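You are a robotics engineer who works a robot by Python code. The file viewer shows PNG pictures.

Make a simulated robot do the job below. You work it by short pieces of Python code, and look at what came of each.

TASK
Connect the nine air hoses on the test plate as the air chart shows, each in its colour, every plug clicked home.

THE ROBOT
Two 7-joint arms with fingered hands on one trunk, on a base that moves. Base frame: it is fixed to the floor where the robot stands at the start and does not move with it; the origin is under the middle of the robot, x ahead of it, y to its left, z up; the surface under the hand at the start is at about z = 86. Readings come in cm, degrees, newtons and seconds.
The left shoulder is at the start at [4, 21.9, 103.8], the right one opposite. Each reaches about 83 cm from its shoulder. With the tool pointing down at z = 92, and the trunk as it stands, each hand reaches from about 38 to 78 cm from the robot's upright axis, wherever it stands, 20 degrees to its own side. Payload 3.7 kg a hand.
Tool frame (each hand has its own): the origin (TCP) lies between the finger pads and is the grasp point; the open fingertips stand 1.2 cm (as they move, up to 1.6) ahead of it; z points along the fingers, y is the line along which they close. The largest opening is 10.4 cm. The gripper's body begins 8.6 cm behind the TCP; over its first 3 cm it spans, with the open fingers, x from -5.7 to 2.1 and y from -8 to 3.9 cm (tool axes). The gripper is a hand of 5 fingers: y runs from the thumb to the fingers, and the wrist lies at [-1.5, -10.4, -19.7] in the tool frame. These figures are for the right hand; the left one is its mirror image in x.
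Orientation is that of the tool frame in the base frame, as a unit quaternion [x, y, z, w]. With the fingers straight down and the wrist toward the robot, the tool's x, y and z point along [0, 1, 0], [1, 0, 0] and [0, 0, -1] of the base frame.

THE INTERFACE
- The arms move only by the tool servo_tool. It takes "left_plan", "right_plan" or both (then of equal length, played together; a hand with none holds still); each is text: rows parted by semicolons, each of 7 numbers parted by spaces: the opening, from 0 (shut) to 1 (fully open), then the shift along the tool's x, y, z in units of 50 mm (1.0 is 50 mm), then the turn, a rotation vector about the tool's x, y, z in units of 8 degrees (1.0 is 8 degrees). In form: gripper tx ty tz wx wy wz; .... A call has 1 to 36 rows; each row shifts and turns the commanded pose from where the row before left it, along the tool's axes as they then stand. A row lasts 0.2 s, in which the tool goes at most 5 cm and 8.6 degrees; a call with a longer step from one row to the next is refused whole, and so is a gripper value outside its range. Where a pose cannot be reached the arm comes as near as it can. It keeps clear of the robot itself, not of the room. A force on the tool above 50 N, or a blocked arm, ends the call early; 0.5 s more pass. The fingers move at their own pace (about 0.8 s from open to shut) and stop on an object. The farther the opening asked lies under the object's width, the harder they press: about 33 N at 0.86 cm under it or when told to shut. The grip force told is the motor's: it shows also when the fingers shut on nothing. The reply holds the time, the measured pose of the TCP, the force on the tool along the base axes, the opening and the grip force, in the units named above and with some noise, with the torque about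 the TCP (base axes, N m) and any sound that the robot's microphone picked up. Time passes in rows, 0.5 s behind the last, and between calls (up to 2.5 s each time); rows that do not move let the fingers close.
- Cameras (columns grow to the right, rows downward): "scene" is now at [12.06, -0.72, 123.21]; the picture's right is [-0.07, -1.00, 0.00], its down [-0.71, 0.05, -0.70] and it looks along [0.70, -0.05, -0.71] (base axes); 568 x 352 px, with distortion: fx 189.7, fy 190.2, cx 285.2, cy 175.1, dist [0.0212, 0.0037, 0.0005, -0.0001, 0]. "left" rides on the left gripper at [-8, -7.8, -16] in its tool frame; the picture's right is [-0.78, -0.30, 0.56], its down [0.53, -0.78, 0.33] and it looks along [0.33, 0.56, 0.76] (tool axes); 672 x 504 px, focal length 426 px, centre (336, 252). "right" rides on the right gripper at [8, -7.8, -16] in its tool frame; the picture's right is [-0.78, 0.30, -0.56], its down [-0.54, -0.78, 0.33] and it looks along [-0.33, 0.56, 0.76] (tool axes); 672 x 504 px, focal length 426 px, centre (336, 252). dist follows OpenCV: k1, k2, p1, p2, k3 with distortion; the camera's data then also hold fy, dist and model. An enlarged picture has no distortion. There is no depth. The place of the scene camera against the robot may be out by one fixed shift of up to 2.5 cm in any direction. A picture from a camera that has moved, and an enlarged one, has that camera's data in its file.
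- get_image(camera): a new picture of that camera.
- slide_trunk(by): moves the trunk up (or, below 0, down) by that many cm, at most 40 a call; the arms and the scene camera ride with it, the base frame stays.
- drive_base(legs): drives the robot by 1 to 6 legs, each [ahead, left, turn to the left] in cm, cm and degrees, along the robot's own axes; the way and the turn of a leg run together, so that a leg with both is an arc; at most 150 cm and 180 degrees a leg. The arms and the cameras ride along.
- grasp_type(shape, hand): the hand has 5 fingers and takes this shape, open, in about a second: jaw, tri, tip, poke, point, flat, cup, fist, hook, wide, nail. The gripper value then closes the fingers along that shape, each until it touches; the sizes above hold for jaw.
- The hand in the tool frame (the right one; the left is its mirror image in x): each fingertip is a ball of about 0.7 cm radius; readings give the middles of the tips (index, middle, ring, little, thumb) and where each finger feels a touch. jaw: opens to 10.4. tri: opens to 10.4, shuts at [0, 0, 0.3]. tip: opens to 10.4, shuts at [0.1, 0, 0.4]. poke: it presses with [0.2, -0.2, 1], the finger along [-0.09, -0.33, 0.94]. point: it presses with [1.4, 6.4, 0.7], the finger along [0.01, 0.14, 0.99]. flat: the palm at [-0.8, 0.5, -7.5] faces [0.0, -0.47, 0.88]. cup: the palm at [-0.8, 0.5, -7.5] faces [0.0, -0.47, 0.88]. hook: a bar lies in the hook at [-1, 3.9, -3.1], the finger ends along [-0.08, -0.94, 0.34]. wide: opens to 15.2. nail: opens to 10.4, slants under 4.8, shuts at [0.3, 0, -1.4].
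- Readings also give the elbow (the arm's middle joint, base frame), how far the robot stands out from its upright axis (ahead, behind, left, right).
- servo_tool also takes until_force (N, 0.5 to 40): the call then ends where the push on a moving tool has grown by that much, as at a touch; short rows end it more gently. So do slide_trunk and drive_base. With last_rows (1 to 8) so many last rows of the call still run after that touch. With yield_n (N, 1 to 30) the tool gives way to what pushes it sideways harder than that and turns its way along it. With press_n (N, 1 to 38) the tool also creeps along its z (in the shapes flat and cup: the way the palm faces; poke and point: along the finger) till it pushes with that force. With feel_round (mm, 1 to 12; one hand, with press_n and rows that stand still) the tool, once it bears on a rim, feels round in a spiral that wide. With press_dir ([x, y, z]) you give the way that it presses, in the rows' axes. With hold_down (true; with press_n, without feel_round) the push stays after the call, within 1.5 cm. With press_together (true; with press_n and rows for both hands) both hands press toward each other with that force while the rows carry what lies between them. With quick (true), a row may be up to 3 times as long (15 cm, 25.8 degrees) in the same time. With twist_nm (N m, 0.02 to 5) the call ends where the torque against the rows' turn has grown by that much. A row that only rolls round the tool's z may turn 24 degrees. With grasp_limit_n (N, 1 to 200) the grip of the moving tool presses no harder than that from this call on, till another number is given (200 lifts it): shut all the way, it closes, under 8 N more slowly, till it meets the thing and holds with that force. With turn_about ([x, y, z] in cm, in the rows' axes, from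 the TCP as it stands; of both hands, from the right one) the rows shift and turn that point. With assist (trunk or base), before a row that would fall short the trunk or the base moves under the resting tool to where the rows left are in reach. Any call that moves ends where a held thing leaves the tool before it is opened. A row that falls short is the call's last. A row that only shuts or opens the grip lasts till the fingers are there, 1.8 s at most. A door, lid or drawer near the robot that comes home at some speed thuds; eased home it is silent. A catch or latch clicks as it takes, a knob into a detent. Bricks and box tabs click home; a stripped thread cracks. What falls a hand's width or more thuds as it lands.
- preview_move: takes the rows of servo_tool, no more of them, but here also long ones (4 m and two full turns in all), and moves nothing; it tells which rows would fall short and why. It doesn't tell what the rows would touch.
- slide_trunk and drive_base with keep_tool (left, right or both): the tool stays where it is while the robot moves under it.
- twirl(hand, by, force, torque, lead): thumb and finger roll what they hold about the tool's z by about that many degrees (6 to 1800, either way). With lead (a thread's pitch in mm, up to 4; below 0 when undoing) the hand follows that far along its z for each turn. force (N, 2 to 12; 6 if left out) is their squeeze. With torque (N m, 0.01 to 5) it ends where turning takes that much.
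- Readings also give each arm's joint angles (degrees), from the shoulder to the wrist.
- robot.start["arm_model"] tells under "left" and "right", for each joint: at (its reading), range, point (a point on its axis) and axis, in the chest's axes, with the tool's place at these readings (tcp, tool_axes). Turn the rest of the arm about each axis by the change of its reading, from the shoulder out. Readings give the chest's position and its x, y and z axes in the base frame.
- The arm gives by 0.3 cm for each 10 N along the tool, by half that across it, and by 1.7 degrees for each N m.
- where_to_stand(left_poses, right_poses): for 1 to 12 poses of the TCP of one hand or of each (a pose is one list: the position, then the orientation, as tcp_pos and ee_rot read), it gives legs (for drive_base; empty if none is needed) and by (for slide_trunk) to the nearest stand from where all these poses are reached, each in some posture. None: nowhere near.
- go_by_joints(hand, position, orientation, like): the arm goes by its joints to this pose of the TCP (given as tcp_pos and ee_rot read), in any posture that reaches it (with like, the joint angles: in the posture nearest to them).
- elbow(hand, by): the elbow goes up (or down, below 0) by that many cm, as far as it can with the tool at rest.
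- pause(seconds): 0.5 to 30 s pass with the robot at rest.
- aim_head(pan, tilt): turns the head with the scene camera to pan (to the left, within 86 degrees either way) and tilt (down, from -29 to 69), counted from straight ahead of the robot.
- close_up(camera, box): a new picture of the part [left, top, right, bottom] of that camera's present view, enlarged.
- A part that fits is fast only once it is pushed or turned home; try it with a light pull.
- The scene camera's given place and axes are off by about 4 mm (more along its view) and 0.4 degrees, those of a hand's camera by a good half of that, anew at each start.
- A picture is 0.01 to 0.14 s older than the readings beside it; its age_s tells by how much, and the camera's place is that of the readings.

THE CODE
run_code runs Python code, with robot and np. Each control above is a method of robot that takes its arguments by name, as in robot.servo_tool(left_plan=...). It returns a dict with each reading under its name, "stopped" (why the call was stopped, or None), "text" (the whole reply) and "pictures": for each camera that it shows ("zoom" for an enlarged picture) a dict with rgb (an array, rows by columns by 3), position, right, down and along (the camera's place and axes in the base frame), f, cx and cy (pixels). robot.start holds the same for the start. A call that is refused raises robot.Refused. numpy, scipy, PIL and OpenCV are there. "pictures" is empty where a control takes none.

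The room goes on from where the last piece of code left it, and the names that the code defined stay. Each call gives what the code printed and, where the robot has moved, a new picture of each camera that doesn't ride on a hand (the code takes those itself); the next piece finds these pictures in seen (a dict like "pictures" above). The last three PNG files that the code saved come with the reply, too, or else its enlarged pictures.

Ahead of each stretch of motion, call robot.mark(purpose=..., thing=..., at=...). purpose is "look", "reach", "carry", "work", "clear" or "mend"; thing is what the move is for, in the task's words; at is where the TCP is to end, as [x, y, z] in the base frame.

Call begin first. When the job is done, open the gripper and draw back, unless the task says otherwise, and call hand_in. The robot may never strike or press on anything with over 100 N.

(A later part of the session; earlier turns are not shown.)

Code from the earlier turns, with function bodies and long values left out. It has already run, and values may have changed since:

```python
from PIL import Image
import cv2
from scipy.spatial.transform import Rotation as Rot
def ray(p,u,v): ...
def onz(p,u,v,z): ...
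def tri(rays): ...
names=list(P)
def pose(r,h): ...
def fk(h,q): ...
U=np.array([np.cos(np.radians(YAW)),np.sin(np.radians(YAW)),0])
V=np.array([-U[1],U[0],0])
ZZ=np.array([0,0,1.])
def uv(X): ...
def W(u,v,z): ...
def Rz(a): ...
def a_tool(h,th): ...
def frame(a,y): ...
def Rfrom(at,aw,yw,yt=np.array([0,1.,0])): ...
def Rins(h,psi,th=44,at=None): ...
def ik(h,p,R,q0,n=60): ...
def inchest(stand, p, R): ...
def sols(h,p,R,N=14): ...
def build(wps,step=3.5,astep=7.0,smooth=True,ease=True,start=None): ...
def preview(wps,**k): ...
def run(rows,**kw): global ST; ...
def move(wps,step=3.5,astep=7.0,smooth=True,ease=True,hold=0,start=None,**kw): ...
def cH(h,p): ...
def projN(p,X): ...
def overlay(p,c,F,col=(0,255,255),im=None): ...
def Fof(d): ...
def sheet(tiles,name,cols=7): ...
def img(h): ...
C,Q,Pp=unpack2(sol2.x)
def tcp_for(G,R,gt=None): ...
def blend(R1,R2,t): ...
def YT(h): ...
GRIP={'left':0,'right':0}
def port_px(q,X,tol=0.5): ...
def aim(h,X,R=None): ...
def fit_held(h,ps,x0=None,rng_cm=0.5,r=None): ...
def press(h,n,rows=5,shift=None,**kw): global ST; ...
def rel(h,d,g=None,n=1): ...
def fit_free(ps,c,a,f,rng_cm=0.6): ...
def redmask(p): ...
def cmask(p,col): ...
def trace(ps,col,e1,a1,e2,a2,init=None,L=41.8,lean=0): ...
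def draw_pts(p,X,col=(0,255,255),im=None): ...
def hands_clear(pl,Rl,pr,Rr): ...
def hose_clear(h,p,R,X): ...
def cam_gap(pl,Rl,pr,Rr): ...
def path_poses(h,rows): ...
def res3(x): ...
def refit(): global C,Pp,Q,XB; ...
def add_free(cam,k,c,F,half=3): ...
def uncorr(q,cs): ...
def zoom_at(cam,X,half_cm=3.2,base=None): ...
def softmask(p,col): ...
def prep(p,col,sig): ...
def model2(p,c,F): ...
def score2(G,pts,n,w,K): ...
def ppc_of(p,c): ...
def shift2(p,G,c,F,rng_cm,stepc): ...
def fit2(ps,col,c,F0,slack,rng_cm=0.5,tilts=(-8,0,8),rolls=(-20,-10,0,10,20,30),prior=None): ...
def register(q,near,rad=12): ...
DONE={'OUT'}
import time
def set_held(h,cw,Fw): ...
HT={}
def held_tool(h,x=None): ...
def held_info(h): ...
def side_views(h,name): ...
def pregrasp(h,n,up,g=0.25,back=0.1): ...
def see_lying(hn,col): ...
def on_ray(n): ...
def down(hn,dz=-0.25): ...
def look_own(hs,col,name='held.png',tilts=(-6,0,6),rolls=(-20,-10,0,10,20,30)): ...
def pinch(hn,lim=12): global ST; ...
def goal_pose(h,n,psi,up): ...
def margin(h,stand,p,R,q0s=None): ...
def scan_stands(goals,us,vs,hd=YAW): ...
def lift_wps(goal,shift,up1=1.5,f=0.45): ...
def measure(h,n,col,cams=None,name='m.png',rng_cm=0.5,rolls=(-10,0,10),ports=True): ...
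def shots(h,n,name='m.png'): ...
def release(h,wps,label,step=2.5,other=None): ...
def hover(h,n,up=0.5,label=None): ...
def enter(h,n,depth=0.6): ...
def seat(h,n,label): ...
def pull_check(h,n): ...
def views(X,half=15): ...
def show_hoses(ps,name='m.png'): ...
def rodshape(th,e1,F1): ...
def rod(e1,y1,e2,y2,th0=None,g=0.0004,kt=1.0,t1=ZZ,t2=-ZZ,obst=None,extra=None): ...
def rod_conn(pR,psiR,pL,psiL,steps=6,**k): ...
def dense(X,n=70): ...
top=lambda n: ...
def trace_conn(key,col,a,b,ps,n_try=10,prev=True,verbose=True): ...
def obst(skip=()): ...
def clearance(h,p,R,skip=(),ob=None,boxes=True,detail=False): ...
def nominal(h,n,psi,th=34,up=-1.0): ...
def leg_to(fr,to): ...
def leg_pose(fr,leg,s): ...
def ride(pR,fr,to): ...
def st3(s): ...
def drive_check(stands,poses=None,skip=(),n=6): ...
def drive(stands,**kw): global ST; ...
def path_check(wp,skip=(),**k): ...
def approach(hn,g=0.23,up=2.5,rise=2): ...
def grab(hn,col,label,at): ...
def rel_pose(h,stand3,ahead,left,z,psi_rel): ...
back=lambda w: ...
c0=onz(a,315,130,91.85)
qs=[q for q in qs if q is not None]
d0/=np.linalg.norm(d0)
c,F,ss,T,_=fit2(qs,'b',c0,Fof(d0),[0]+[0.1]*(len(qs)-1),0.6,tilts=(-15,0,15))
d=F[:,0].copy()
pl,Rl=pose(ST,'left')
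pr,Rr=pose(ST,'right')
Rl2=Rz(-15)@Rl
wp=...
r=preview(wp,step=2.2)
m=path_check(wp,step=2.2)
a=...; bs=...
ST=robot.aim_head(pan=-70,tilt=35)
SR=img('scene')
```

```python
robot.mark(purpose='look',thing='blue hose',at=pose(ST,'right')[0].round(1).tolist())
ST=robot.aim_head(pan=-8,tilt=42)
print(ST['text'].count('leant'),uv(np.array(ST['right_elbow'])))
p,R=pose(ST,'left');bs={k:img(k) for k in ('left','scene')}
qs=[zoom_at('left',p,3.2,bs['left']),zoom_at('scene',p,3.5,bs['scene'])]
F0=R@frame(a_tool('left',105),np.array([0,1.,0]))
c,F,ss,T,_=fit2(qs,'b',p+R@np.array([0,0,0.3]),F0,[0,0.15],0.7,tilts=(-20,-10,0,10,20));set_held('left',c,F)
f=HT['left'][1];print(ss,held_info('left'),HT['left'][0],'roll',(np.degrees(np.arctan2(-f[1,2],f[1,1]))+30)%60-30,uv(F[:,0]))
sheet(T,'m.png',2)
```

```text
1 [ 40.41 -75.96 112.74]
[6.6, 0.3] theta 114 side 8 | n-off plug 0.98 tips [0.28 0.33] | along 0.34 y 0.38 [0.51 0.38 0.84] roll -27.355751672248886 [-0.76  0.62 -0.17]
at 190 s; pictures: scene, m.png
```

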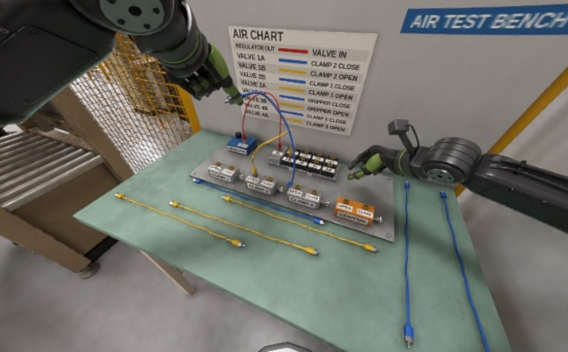

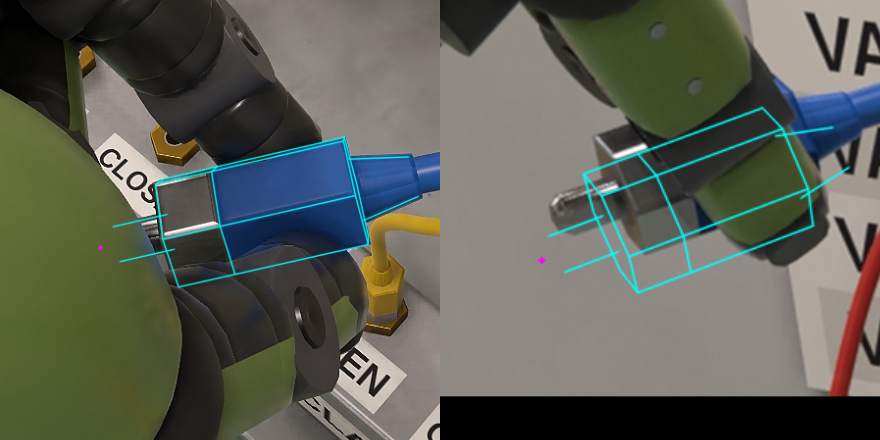

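```python
print([l for l in ST['text'].split('\n') if 'leant' in l])
def elbow_path(h,rows,stand3=None,q0=None,start=None):
    s3=stand3 or tuple(ST['robot x, y, heading']);b=uv(np.r_[s3[:2],0]);q=np.array(q0 if q0 is not None else ST[h+'_joint angles'],float);cz=ST['chest position'][2];out=[]
    p,R=start or pose(ST,h)
    for r_ in rows:
        p=p+R@np.array(r_[1:4])*5;R=R@Rot.from_rotvec(np.radians(np.array(r_[4:])*8)).as_matrix()
        q,e=ik(h,*inchest((b[0],b[1],s3[2],cz),p,R),q)
        out.append(uv(Rz(s3[2])@(fk(h,q)[2][3]+[0.4,0,0])+W(b[0],b[1],cz)))
    return np.array(out),q
pl,Rl=pose(ST,'left');pr,Rr=pose(ST,'right')
Rr2=Rins('right',15,35)
wp={'left':[(pl+W(3,-2,8),Rl,0),(W(54,-15,137.5),Rl,0)],'right':[(W(62,-29,100),blend(Rr,Rr2,0.5),0.3),(W(63,-27.5,99),Rr2,0.3)]}
r=preview(wp,step=2);m=path_check(wp,step=2)
E,q=elbow_path('right',build(wp,step=2)['right']);print(E[:,1])
if 'every row is in reach' in r['text'] and m>0.5 and E[1:,1].min()>-76:
    robot.mark(purpose='mend',thing='blue hose, to let its loose plug hang free',at=wp['left'][-1][0].round(1).tolist())
    move(wp,step=2,hold=4);print(uv(np.array(ST['right_elbow'])))
    bs={k:img(k) for k in ('left','right','scene')}
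    a=zoom_at('scene',W(58,-20,104),16,bs['scene'])
    Image.fromarray(cv2.resize(np.asarray(a['rgb']),None,fx=2,fy=2,interpolation=cv2.INTER_CUBIC)).save('m.png')
    Image.fromarray(np.hstack([bs['left']['rgb'],bs['right']['rgb']])).save('m2.png')
```

```text
['the right forearm leant on something, up to 16 N']
11 rows: every row is in reach
left fingertips at the last pose, as now bent (base frame): [[56.2, -8.4, 137.2], [51.8, -7.8, 141.7], [50.1, -7.4, 141.4], [48.9, -7.0, 141.2], [55.2, -10.2, 137.1]]
right fingertips at the last pose, as now bent (base frame): [[67.7, -19.5, 98.7], [67.0, -23.7, 102.3], [67.2, -25.4, 102.1], [67.7, -26.7, 102.0], [64.0, -21.0, 98.8]]
left path clearance [16.9, 18.1, 19.3, 20.7, 22.0, 23.1, 24.2, 25.4, 26.6, 27.3, 27.0]
right path clearance [7.7, 8.0, 8.1, 8.1, 8.0, 7.9, 7.8, 7.7, 7.5, 7.4, 7.4]
[-74.88 -73.96 -73.03 -72.08 -71.24 -70.73 -70.37 -70.03 -69.67 -69.4  -69.27]
t 194.0 stopped: None | base [8.5, -35.3, 36.7] chest z 117.72
  left uvz [ 54.22 -15.48 137.42] F [-0.4, 0.3, -0.7] T [0.02, 0.02, 0.02] w 0.88 gf 4.8 q [124, 2, -69, 63, 68, -97, 99]
  right uvz [ 63.22 -28.02  98.95] F [-0.2, 0.1, 0.3] T [0.01, 0.01, -0.02] w 3.25 gf 0.2 q [59, 62, -57, 108, 61, -52, 73]
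  >> left_touch: [[-0.11, 0.79, 0.4], -, -, -, [0.06, -0.59, 0.27]]
  >> left joints allow a turn about the tool's z of: [140.0, -30.0]
  >> right joints allow a turn about the tool's z of: [140.0, -30.0]
  >> the right forearm leant on something, up to 15 N
  >> stops so far: 1
   err left [ 0.22 -0.48 -0.08] deg 0.2
   err right [ 0.22 -0.52 -0.05] deg 0.5
[ 44.69 -69.68 110.59]
at 196 s; pictures: scene, m.png, m2.png
```

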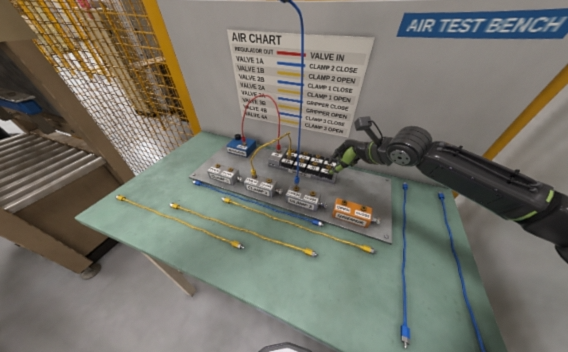

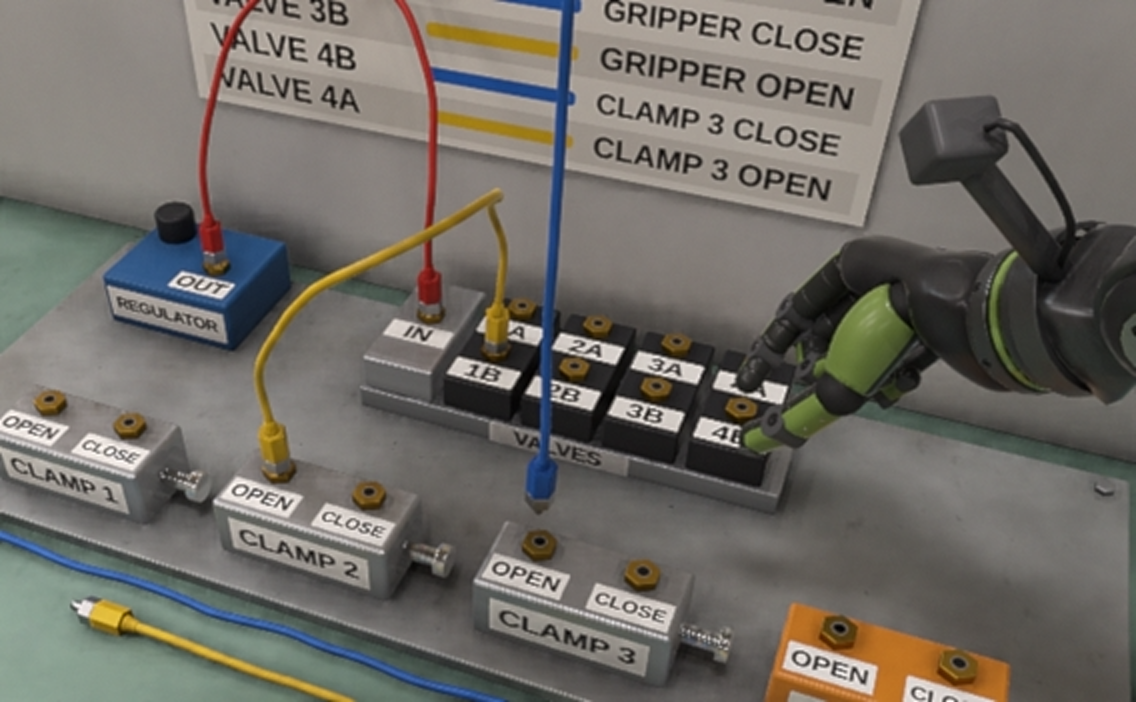

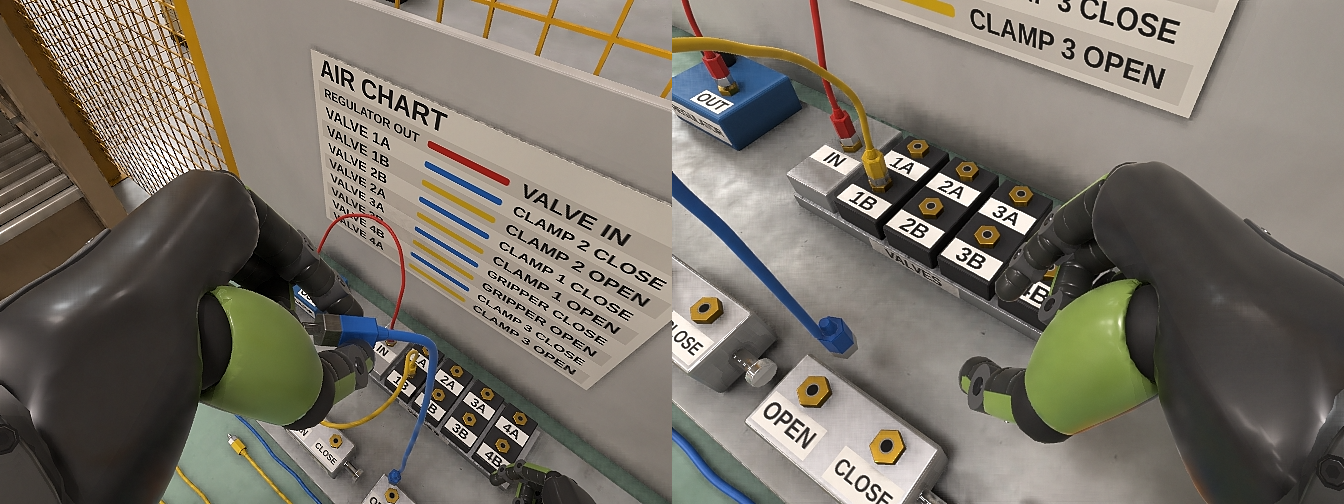

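```python
def reg_views(X,cams,half=3.0,nports=4):
    bs={k:img(k) for k in cams};raw=[]
    for k in cams:
        q=zoom_at(k,X,half,bs[k])
        if q is None: continue
        cand=sorted([m for m in names if m not in DONE],key=lambda m:np.linalg.norm(Q[m]-X))[:nports]
        raw.append((k,q,[(m,zoom_at(k,Q[m],1.6,bs[k])) for m in cand]))
    out=[]
    for k,q,zz in raw:
        ds=[]
        for m,z in zz:
            px=None if z is None else port_px(z,Q[m])
            if px is not None: e=px-projN(z,Q[m]);ds.append((z['right']*e[0]+z['down']*e[1])/ppc_of(z,Q[m]))
        d=np.mean(ds,0) if ds else np.zeros(3);out.append((dict(q,position=q['position']-d),0 if ds else 0.12,d));print(k,len(ds),uv(d))
    return out
c0,e=tri([ray(cH('right',bs['right']),836-672,338),ray(a,270,241)]);print(uv(c0),e)
rv=reg_views(c0,['right','scene'])
c,F,ss,T,_=fit2([t[0] for t in rv],'b',c0,frame(-ZZ,U),[t[1] for t in rv],0.6)
print(uv(c),uv(F[:,0]),ss,'flat normal psi',np.degrees(np.arctan2(F[:,1]@V,F[:,1]@U))%60)
ST=robot.pause(seconds=0.5)
rv=reg_views(c,['right','scene'])
c2,F2,ss,T2,_=fit2([t[0] for t in rv],'b',c,F,[t[1] for t in rv],0.6,rolls=(-8,0,8))
print(uv(c2),uv(F2[:,0]),ss,'flat normal psi',np.degrees(np.arctan2(F2[:,1]@V,F2[:,1]@U))%60)
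sheet(T+T2,'m.png',2)
```

```text
[ 60.02 -18.24  92.99] [0.30751037143121684, 0.30751037143121684]
right 4 [-0.09  0.14 -0.  ]
scene 4 [0.11 0.07 0.13]
[ 58.75 -18.7   93.76] [ 0.02  0.06 -1.  ] [5.4, 4.1] flat normal psi 21.735930679667042
right 4 [-0.09  0.13 -0.  ]
scene 4 [0.11 0.07 0.13]
[ 58.84 -18.6   93.42] [-0.    0.07 -1.  ] [5.7, 3.6] flat normal psi 21.159914462793658
at 203 s; pictures: scene, m.png
```

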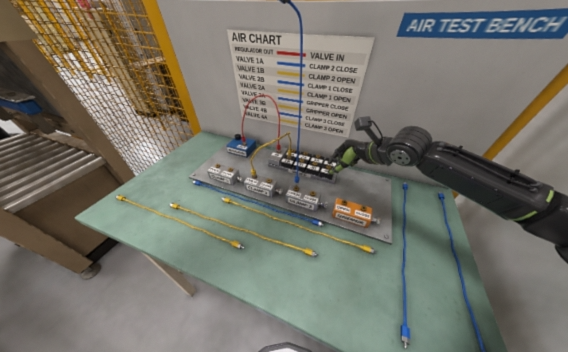

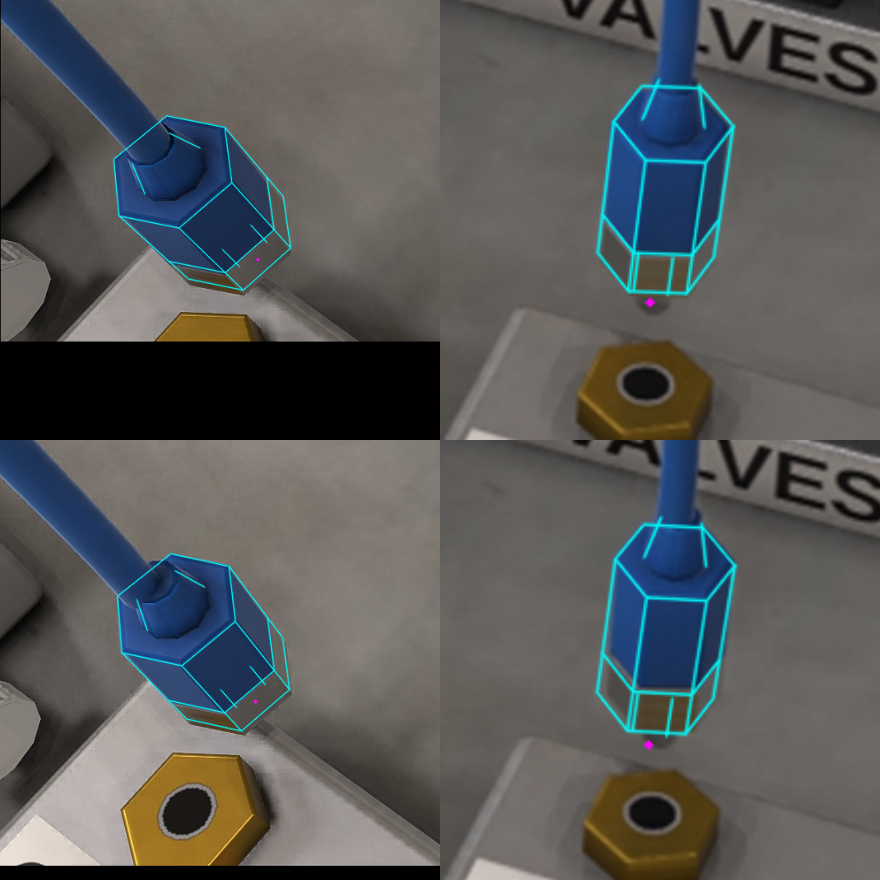

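```python
GR=np.array([0.0,0.0,0.33])
def air_pose(h,c,F,psi,th=35,back=0.15):
    R=Rfrom(a_tool(h,th),F[:,0],Rz(psi)@U,YT(h));return c-back*F[:,0]-R@GR,R
pg,Rg=air_pose('right',c2,F2,-7)
lean=-Rg[:,2].copy();lean[2]=0;lean/=np.linalg.norm(lean)
wp={'right':[(pg+2.4*lean+0.6*ZZ,Rg,0.28)]}
E,q=elbow_path('right',build({'right':wp['right']+[(pg,Rg,0.28)]},step=2)['right']);print(E[:,1],clearance('right',pg,Rg,detail=True))
r=preview(wp,step=2)
if 'every row is in reach' in r['text'] and E[:,1].min()>-73:
    robot.mark(purpose='mend',thing='hanging blue plug',at=pg.round(1).tolist())
    move(wp,step=2.5);print(uv(np.array(ST['right_elbow'])))
    rv=reg_views(c2,['right','scene'])
    c,F,ss,T,_=fit2([t[0] for t in rv],'b',c2,F2,[t[1] for t in rv],0.7,rolls=(-10,0,10))
    p,R=pose(ST,'right')
    print(uv(c),uv(F[:,0]),ss,'flat normal psi',np.degrees(np.arctan2(F[:,1]@V,F[:,1]@U))%60,'in tool',R.T@(c+rv[0][2]-p))
    sheet(T,'m.png',2)
```

```text
[-69.29 -68.25 -66.87 -65.15 -63.16 -61.12 -59.77 -59.16] 1.1 port C3O s16
7 rows: every row is in reach
right fingertips at the last pose, as now bent (base frame): [[62.6, -14.1, 94.1], [59.9, -17.8, 97.6], [59.3, -19.4, 97.3], [59.2, -20.8, 97.1], [58.1, -13.8, 94.2]]
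t 204.8 stopped: None | base [8.5, -35.3, 36.7] chest z 118.03
  right uvz [ 58.3  -21.06  94.47] F [0.6, -0.1, 0.8] T [0.03, -0.01, -0.01] w 3.08 gf 0.0 q [52, 44, -61, 117, 21, -78, 117]
  >> left_touch: [[-0.13, 0.7, 0.44], -, -, -, [0.09, -0.58, 0.31]]
  >> right joints allow a turn about the tool's z of: [80.0, -360.0]
  >> stops so far: 1
   err right [-0.12  0.12  0.04] deg 0.5
[ 45.65 -61.71 104.02]
right 2 [-0.   -0.07 -0.01]
scene 4 [0.1  0.06 0.13]
[ 58.56 -18.3   93.45] [ 0.03  0.03 -1.  ] [5.6, 4.9] flat normal psi 20.962191931147302 in tool [ 1.44 -0.19  2.49]
at 206 s; pictures: scene, m.png
```

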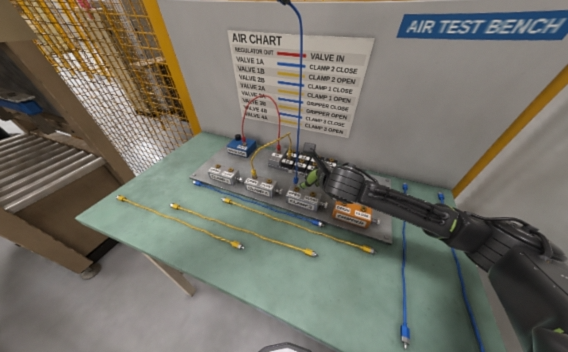

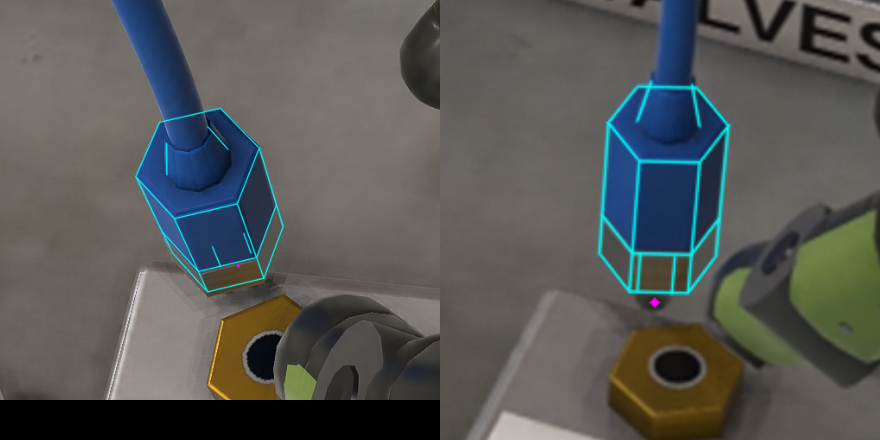

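```python
pg,Rg=air_pose('right',c+rv[0][2],F,-8)
move({'right':[(pg,Rg,0.24)]},step=0.9,hold=1)
rv=reg_views(c,['right','scene'])
c,F,ss,T,_=fit2([t[0] for t in rv],'b',c,F,[t[1] for t in rv],0.4,rolls=(-8,0,8))
p,R=pose(ST,'right');ct=R.T@(c+rv[0][2]-p);print(uv(c),ss,'in tool',ct,'n',ct@np.array([0.82,0,0.574]))
e=R@(ct-GR-0.15*a_tool('right',35));e[2]=0;print(uv(e))
if np.linalg.norm(e)<0.6:
    run({'right':rel('right',e*(np.linalg.norm(e)>0.12))+rel('right',0*e,g=0)},grasp_limit_n=12)
    set_held('right',c,F);look_own(['right'],'b',rolls=(-10,0,10))
```

```text
t 207.5 stopped: None | base [8.5, -35.3, 36.7] chest z 118.03
  right uvz [ 58.71 -18.54  93.86] F [-0.6, 0.3, 0.3] T [-0.01, 0.02, 0.02] w 2.45 gf 0.0 q [53, 38, -63, 113, 17, -82, 117]
  >> left_touch: [[-0.08, 0.69, 0.39], -, -, -, [0.15, -0.59, 0.32]]
  >> right joints allow a turn about the tool's z of: [80.0, -360.0]
  >> stops so far: 1
   err right [0.2  0.04 0.01] deg 0.3
right 1 [-0.04  0.05 -0.03]
scene 1 [0.11 0.04 0.12]
[ 59.13 -18.56  93.14] [5.3, 0.1] in tool [-0.37  0.35  0.67] n 0.08122529205823713
[ 0.33 -0.17  0.  ]
t 217.1 stopped: None | base [8.5, -35.3, 36.7] chest z 118.03
  right uvz [ 58.97 -18.81  93.84] F [-0.7, 0.0, -0.2] T [0.0, -0.02, 0.05] w 0.97 gf 12.0 q [53, 38, -63, 113, 17, -82, 117]
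  >> left_touch: [[-0.11, 0.81, 0.42], -, -, -, [0.18, -0.57, 0.34]]
  >> right_touch: [[-0.08, 0.74, 0.37], -, -, -, [-0.16, -0.72, 0.21]]
  >> right joints allow a turn about the tool's z of: [80.0, -360.0]
  >> stops so far: 1
right theta 42 side -2 | n-off plug 0.18 tips [0.32 0.26] | along 0.43 y 0.42 roll 29 [0.4]
at 218 s; pictures: scene, held.png
```

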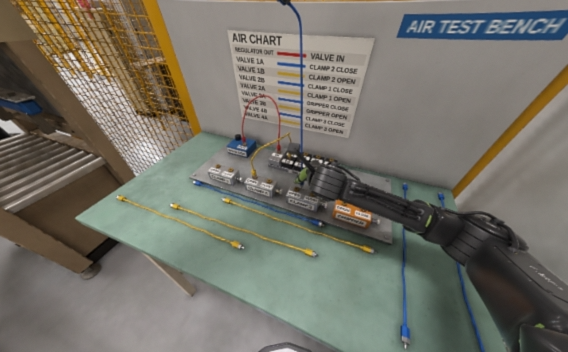

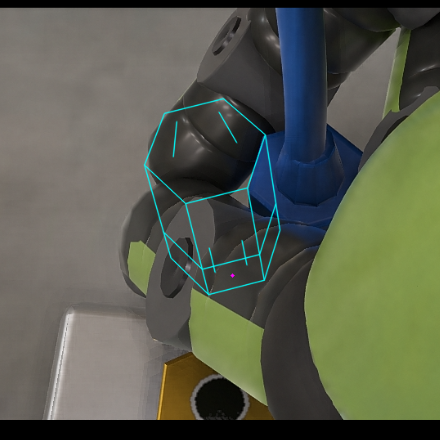

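```python
p,R=pose(ST,'right');bs={k:img(k) for k in ('left','right','scene')}
qs=[zoom_at('right',p,3.5,bs['right']),zoom_at('scene',p,5,bs['scene']),zoom_at('left',p,5,bs['left'])]
Image.fromarray(np.hstack([cv2.resize(np.asarray(q['rgb']),(int(q['rgb'].shape[1]*420/q['rgb'].shape[0]),420)) for q in qs if q is not None])).save('m.png')
Image.fromarray(np.hstack([bs['left']['rgb'],bs['right']['rgb']])).save('m2.png')
```

```text
at 224 s; pictures: m.png, m2.png
```

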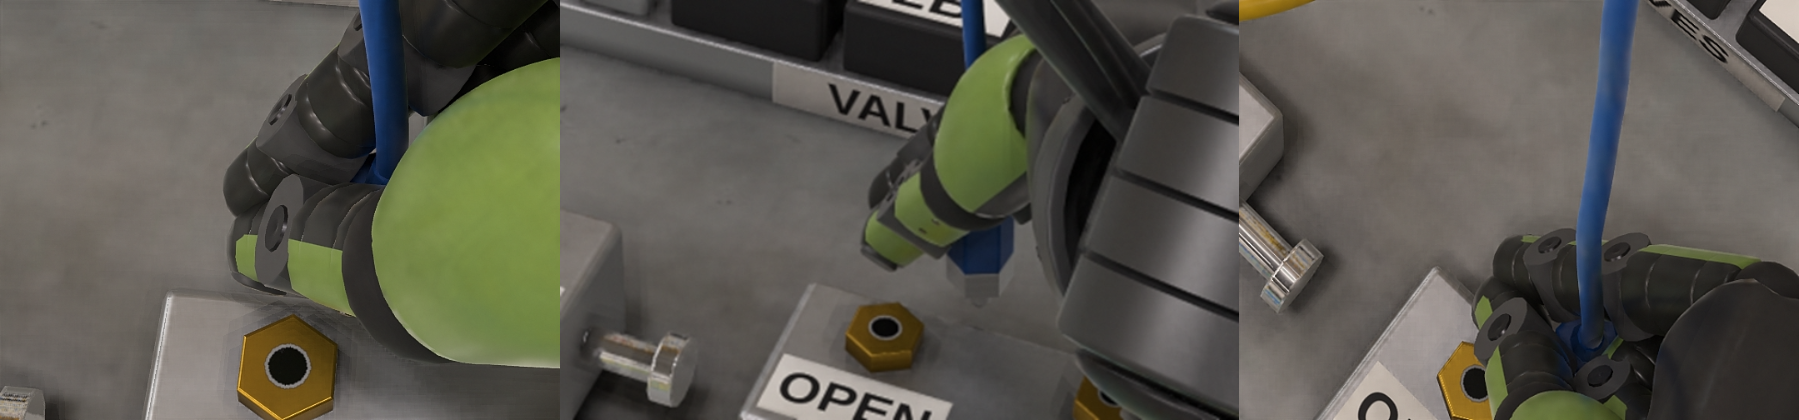

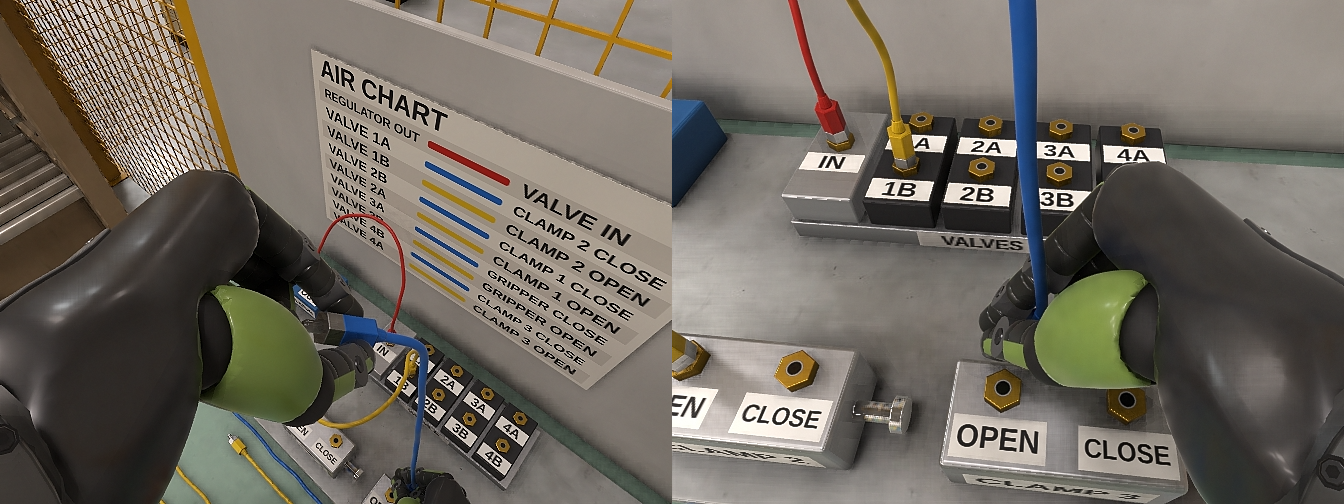

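```python
robot.mark(purpose='mend',thing='hanging blue plug',at=pose(ST,'right')[0].round(1).tolist())
p,R=pose(ST,'right');GRIP['right']=0.28
run({'right':rel('right',0*ZZ,n=2)+rel('right',lean*1.2+0.5*ZZ,n=2)+rel('right',0*ZZ,n=4)})
def own_zoom(h):
    p=robot.close_up(camera=h,box=[290,265,430,370] if h=='left' else [242,265,382,370])['pictures']['zoom'];return cH(h,p)
q=own_zoom('right');qs=zoom_at('scene',W(58.8,-19.5,93.4),3.5,bs['scene'])
Image.fromarray(np.hstack([q['rgb'],cv2.resize(np.asarray(qs['rgb']),(815,504))])).save('m.png')
```

```text
t 226.6 stopped: None | base [8.5, -35.3, 36.7] chest z 117.81
  right uvz [ 58.77 -20.01  94.39] F [0.0, -0.9, -0.3] T [0.0, -0.01, 0.02] w 2.74 gf 0.0 q [54, 41, -63, 115, 19, -82, 117]
  >> left_touch: [[-0.08, 0.79, 0.36], -, -, -, [0.19, -0.59, 0.32]]
  >> right joints allow a turn about the tool's z of: [80.0, -360.0]
  >> stops so far: 1
at 228 s; pictures: scene, m.png
```

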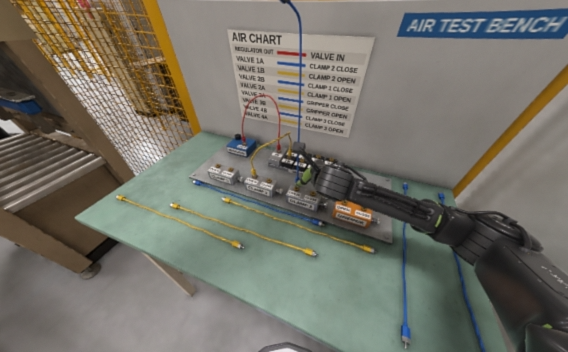

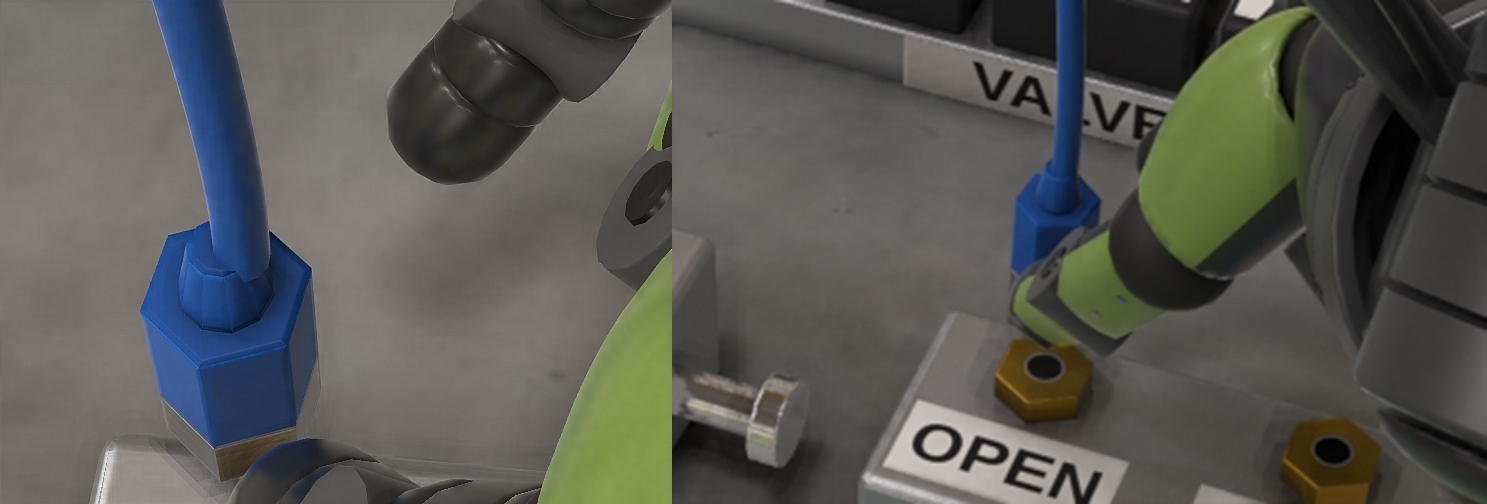

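```python
qq=[];tt=[]
for i in range(6):
    r=robot.close_up(camera='right',box=[222,265,362,370]);qq.append(cH('right',r['pictures']['zoom']));tt.append((r.get('time_s'),r['pictures']['zoom'].get('age_s')))
    time.sleep(0.15)
p,R=pose(ST,'right');T=[]
for q,t in zip(qq,tt):
    G=prep(q,'b',4);bst=max((shift2(q,G,W(59,-18.6,93.2),frame(-ZZ,Rz(ro)@U),1.2,0.05)+(ro,) for ro in range(0,60,6)),key=lambda t:t[1])
    print(t,uv(bst[0]),'%.1f'%bst[1],bst[2]);T.append(cv2.resize(overlay(q,bst[0],frame(-ZZ,Rz(bst[2])@U)),(448,336)))
sheet(T,'m.png',3)
```

```text
(None, 0.124) [ 58.81 -18.72  93.05] 4.5 18
(None, 0.113) [ 58.74 -18.37  93.02] 4.5 24
(None, 0.124) [ 58.82 -18.82  93.05] 4.2 24
(None, 0.126) [ 58.7  -18.43  92.99] 4.5 18
(None, 0.127) [ 58.7  -18.38  92.99] 4.5 24
(None, 0.127) [ 58.7  -18.38  92.99] 4.5 24
at 233 s; pictures: m.png
```

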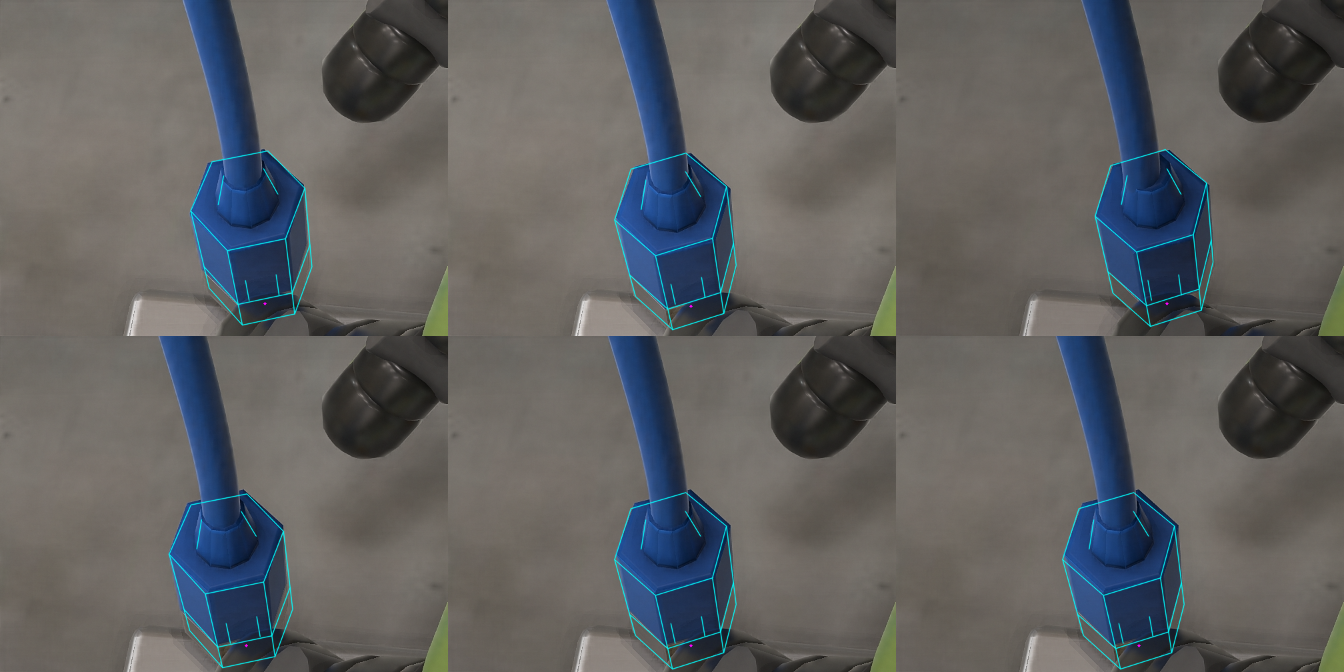

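```python
GR=np.array([0.1,0.0,0.43]);Fh=frame(-ZZ,Rz(22)@U);c=W(58.8,-18.6,93.0)
pg,Rg=air_pose('right',c,Fh,-8)
rows=build({'right':[(pg,Rg,0.28)],'left':[(pose(ST,'left')[0]-1.2*U,None,0)]},step=0.6)
for h in rows: rows[h]+=[[rows[h][-1][0],0,0,0,0,0,0]]*8
run(rows)
qq=[own_zoom('right') for i in range(3)];p,R=pose(ST,'right');T=[]
for q in qq:
    G=prep(q,'b',3);bst=max((shift2(q,G,c,frame(-ZZ,Rz(ro)@U),0.8,0.04)+(ro,) for ro in range(10,36,4)),key=lambda t:t[1])
    ct=R.T@(bst[0]-p);print(uv(bst[0]),'%.1f'%bst[1],bst[2],ct,'n %.2f'%(ct@np.array([0.82,0,0.574])));T.append(cv2.resize(overlay(q,bst[0],frame(-ZZ,Rz(bst[2])@U)),(448,336)))
sheet(T,'m.png',3)
```

```text
t 235.4 stopped: None | base [8.5, -35.3, 36.7] chest z 117.81
  right uvz [ 58.68 -18.93  93.22] F [-0.3, -0.1, -0.1] T [-0.01, -0.02, 0.0] w 2.74 gf 0.0 q [54, 38, -64, 112, 19, -83, 116]
  left uvz [ 52.89 -15.53 137.41] F [0.1, -2.0, -0.8] T [0.01, 0.0, -0.01] w 0.66 gf 5.5 q [124, 3, -68, 67, 69, -98, 101]
  >> left_touch: [[-0.1, 0.81, 0.39], -, -, -, [0.15, -0.66, 0.33]]
  >> left joints allow a turn about the tool's z of: [140.0, -40.0]
  >> right joints allow a turn about the tool's z of: [80.0, -360.0]
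  >> stops so far: 1
[ 58.4  -18.48  92.72] 3.9 22 [ 0.02 -0.37  0.62] n 0.38
[ 58.39 -18.44  92.72] 3.7 22 [ 0.05 -0.39  0.65] n 0.41
[ 58.39 -18.4   92.72] 3.6 22 [ 0.08 -0.4   0.67] n 0.45
at 237 s; pictures: scene, m.png
```

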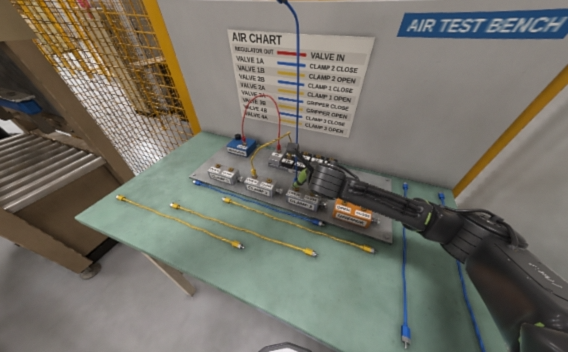

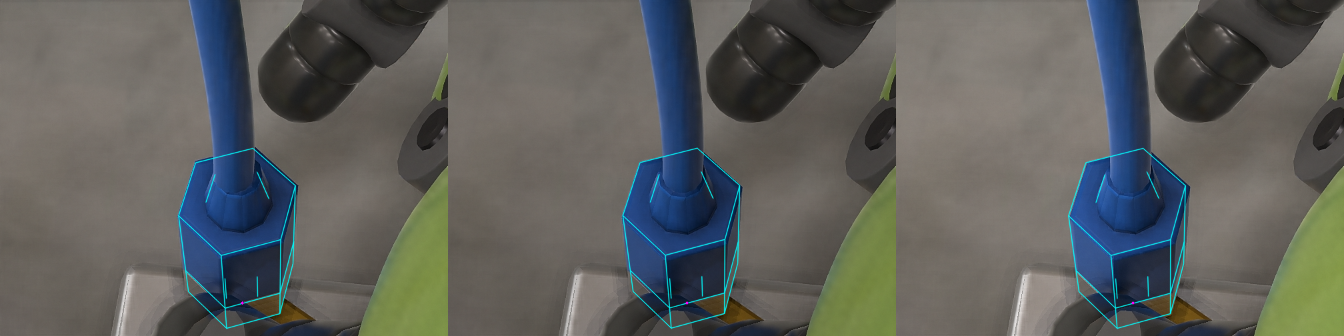

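```python
e=R@np.array([0.07,-0.33,0.05]);e[2]=0
run({'right':rel('right',e)+rel('right',0*e)+rel('right',0*e,g=0)},grasp_limit_n=9)
q=own_zoom('right');p,R=pose(ST,'right')
HT['right']=(np.array([0.0,0,0.5]),R.T@Fh)
c2,F2,ss,T,_=fit2([q],'b',p+R@HT['right'][0],Fh,[0],0.7,tilts=(-10,0,10),rolls=(-10,0,10),prior=lambda cw,Fm:0.15*(((R.T@(cw-p))[1]-0.05)/0.08)**2)
set_held('right',c2,F2);f=HT['right'][1];print(ss,held_info('right'),'roll',(np.degrees(np.arctan2(-f[1,2],f[1,1]))+30)%60-30)
sheet(T,'m.png',1)
```

```text
t 242.0 stopped: None | base [8.5, -35.3, 36.7] chest z 117.81
  right uvz [ 58.5  -18.63  93.31] F [-0.5, -0.2, 0.6] T [0.0, -0.01, 0.0] w 0.81 gf 8.9 q [54, 38, -64, 112, 19, -84, 117]
  >> left_touch: [[-0.07, 0.77, 0.4], -, -, -, [0.12, -0.43, 0.28]]
  >> right_touch: [[-0.04, 0.63, 0.43], -, -, -, [-0.05, -0.72, 0.29]]
  >> right joints allow a turn about the tool's z of: [80.0, -360.0]
  >> stops so far: 1
[4.1] theta 33 side 3 | n-off plug 0.00 tips [0.28 0.22] | along -0.17 y 0.12 roll 24.495147288270545
at 242 s; pictures: scene, m.png
```

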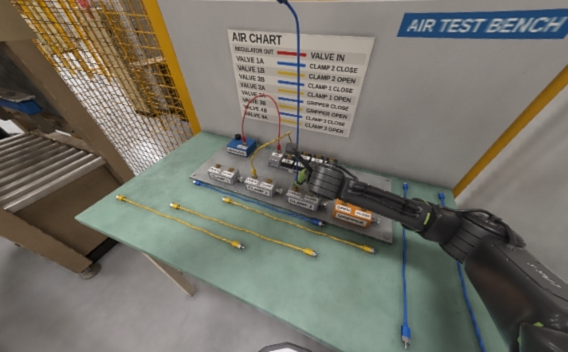

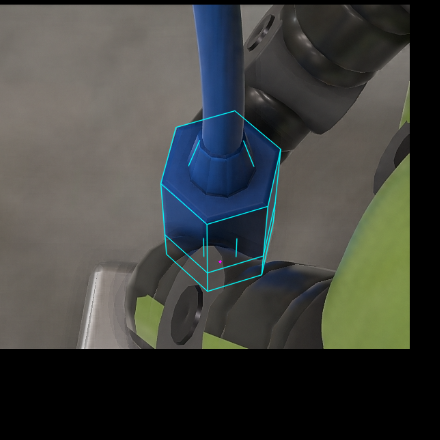

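```python
pl,Rl=pose(ST,'left');pr,Rr=pose(ST,'right')
gR=goal_pose('right','1A',5,1.0)
Rl2=Rins('left',62,76)
wp={'right':[(pr+W(0.5,0,4.5),Rr,0),(W(68,-19,98),blend(Rr,gR[1],0.7),0),(gR[0]+W(0,-2.5,1.0),gR[1],0),(*gR,0)],
    'left':[(pl+W(0,0,-2),Rl,0),(W(51,-16,121),blend(Rl,Rl2,0.45),0),(W(49,-15,108),blend(Rl,Rl2,0.9),0),(W(48,-14,103),Rl2,0)]}
rows=build(wp,step=3.2);A=path_poses('left',rows['left']);B=path_poses('right',rows['right'])
print([round(float(np.linalg.norm(a[0]-b[0]))) for a,b in zip(A,B)],min(cam_gap(*a,*b) for a,b in zip(A,B)))
m=path_check(wp,step=3.2);E,_=elbow_path('right',rows['right']);print(E[:,1].min())
r=preview(wp,step=3.2)
if 'every row is in reach' in r['text'] and m>0.4 and E[:,1].min()>-73:
    robot.mark(purpose='carry',thing='blue plug to VALVE 1A',at=gR[0].round(1).tolist())
    move(wp,step=3.2)
    if not ST['stopped']: T1=measure('right','1A','b',cams=['right','scene'])
```

```text
[42, 39, 36, 33, 32, 30, 29, 28, 28, 29, 30, 30, 30, 30] 11.753915093084371
right path clearance [2.1, 4.4, 5.4, 6.3, 6.6, 5.9, 5.6, 4.7, 4.3, 3.1, 2.1, 1.3, 1.2, 1.2]
left path clearance [27.4, 25.7, 23.3, 20.5, 17.8, 15.2, 12.6, 10.3, 8.2, 6.6, 5.6, 5.4, 6.0, 6.4]
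-58.41308320549326
14 rows: every row is in reach
left fingertips at the last pose, as now bent (base frame): [[50.0, -7.5, 103.0], [43.8, -6.3, 103.7], [42.7, -6.3, 102.2], [41.9, -5.9, 101.2], [49.0, -9.4, 102.8]]
right fingertips at the last pose, as now bent (base frame): [[78.3, -1.5, 94.7], [78.0, -5.6, 99.1], [78.0, -7.5, 98.9], [78.2, -8.7, 98.7], [76.0, -2.1, 94.9]]
t 246.3 stopped: None | base [8.5, -35.3, 36.7] chest z 117.92
  right uvz [ 76.41 -10.95  95.07] F [-0.4, 0.0, -0.1] T [-0.02, 0.0, 0.02] w 0.79 gf 8.9 q [72, 19, -59, 46, 52, -51, 61]
  left uvz [ 48.03 -14.   103.09] F [0.2, 0.3, -0.7] T [-0.01, 0.0, 0.04] w 0.65 gf 5.9 q [52, 31, -75, 126, -13, -70, 153]
  >> left_touch: [[-0.08, 0.85, 0.39], -, -, -, [0.04, -0.61, 0.29]]
  >> right_touch: [[0.02, 0.68, 0.39], -, -, -, [0.03, -0.72, 0.25]]
  >> left joints allow a turn about the tool's z of: [250.0, -100.0]
  >> right joints allow a turn about the tool's z of: [30.0, -30.0]
  >> stops so far: 1
   err right [-0.23 -0.06  0.03] deg 0.3
   err left [0.03 0.   0.09] deg 0.4
right ['right:1 0.17', 'scene:5 0.14'] [4.9, 0.6] theta 31 side 4 | n-off plug 0.23 tips [0.27 0.21] | along -0.16 y 0.22 roll 23 | axis [ 0.    0.03 -1.  ] tip-port [-0.15  0.25  1.02]
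at 246 s; pictures: scene, m.png
```

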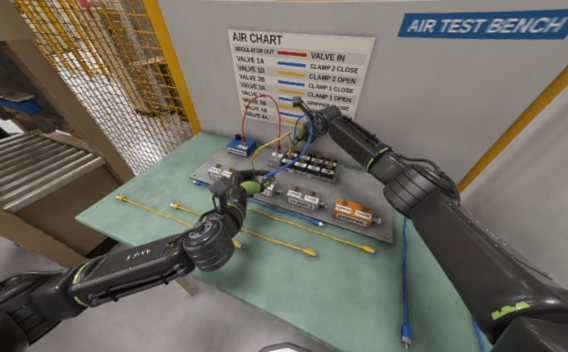

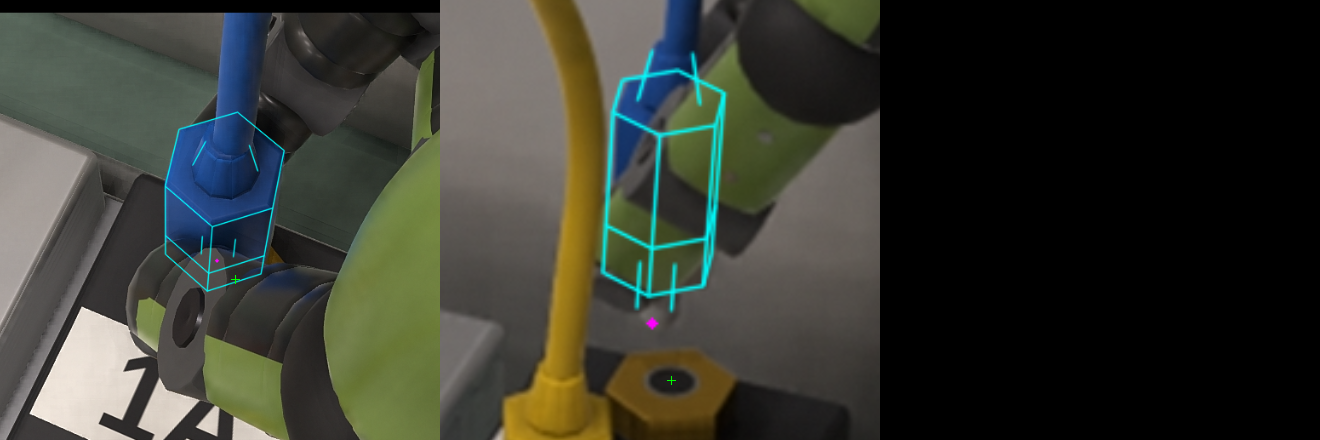

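```python
def nudge(h,d):
    p,R=pose(ST,h);c,F=HT[h];HT[h]=(c+R.T@d,F)
nudge('right',W(0.03,-0.1,0))
ok=seat('right','1A','blue plug into VALVE 1A');print(ok)
shots('right','1A')
```

```text
t 247.3 stopped: None | base [8.5, -35.3, 36.7] chest z 117.92
  right uvz [ 76.52 -10.99  94.44] F [0.9, 0.4, -0.1] T [-0.01, -0.01, -0.01] w 0.75 gf 8.8 q [73, 18, -59, 44, 52, -51, 60]
  >> left_touch: [[-0.11, 0.83, 0.35], -, -, -, [0.15, -0.58, 0.34]]
  >> right_touch: [[0.1, 0.72, 0.41], -, -, -, [0.05, -0.67, 0.32]]
  >> right joints allow a turn about the tool's z of: [30.0, -30.0]
  >> stops so far: 1
   err right [-0.02  0.03  0.08] deg 0.2
   tip-port [-0.02  0.04  0.38]
t 248.5 stopped: None | base [8.5, -35.3, 36.7] chest z 117.93
  right uvz [ 76.77 -11.18  93.8 ] F [2.1, 0.7, 3.2] T [0.03, -0.03, 0.02] w 0.76 gf 9.2 q [72, 17, -59, 44, 52, -50, 60]
  >> left_touch: [[-0.15, 0.83, 0.39], -, -, -, [0.16, -0.58, 0.31]]
  >> right_touch: [[0.03, 0.68, 0.41], -, -, -, [0.04, -0.67, 0.23]]
  >> right joints allow a turn about the tool's z of: [30.0, -30.0]
  >> stops so far: 1
   err right [ 0.24 -0.17  0.34] deg 0.6
   tip-port [ 0.24 -0.13 -0.25]
t 250.5 stopped: None | base [8.5, -35.3, 36.7] chest z 117.83
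  right uvz [ 76.81 -11.03  92.77] F [2.0, -1.0, 17.4] T [0.02, -0.05, 0.01] w 0.74 gf 22.1 q [71, 16, -58, 41, 52, -48, 58]
  >> left_touch: [[-0.09, 0.79, 0.41], -, -, -, [0.08, -0.58, 0.3]]
  >> right_touch: [[0.1, 0.74, 0.37], -, -, -, [0.25, -0.71, 0.29]]
  >> right joints allow a turn about the tool's z of: [30.0, -30.0]
  >> heard: snap
  >> stops so far: 1
   moved [ 0.04  0.16 -1.03]
   tip-port [ 0.3   0.04 -1.28]
t 251.6 stopped: None | base [8.5, -35.29, 36.7] chest z 117.69
  right uvz [ 76.77 -11.04  92.96] F [3.8, 2.1, -2.3] T [0.01, -0.11, -0.03] w 0.67 gf 21.6 q [72, 17, -58, 43, 51, -50, 59]
  >> left_touch: [[-0.11, 0.75, 0.42], -, -, -, [0.09, -0.6, 0.33]]
  >> right_touch: [[0.11, 0.72, 0.42], -, -, -, [0.16, -0.7, 0.21]]
  >> right joints allow a turn about the tool's z of: [30.0, -30.0]
  >> stops so far: 1
   pull 2.3 N, rose 0.19
True
at 252 s; pictures: scene, m.png
```

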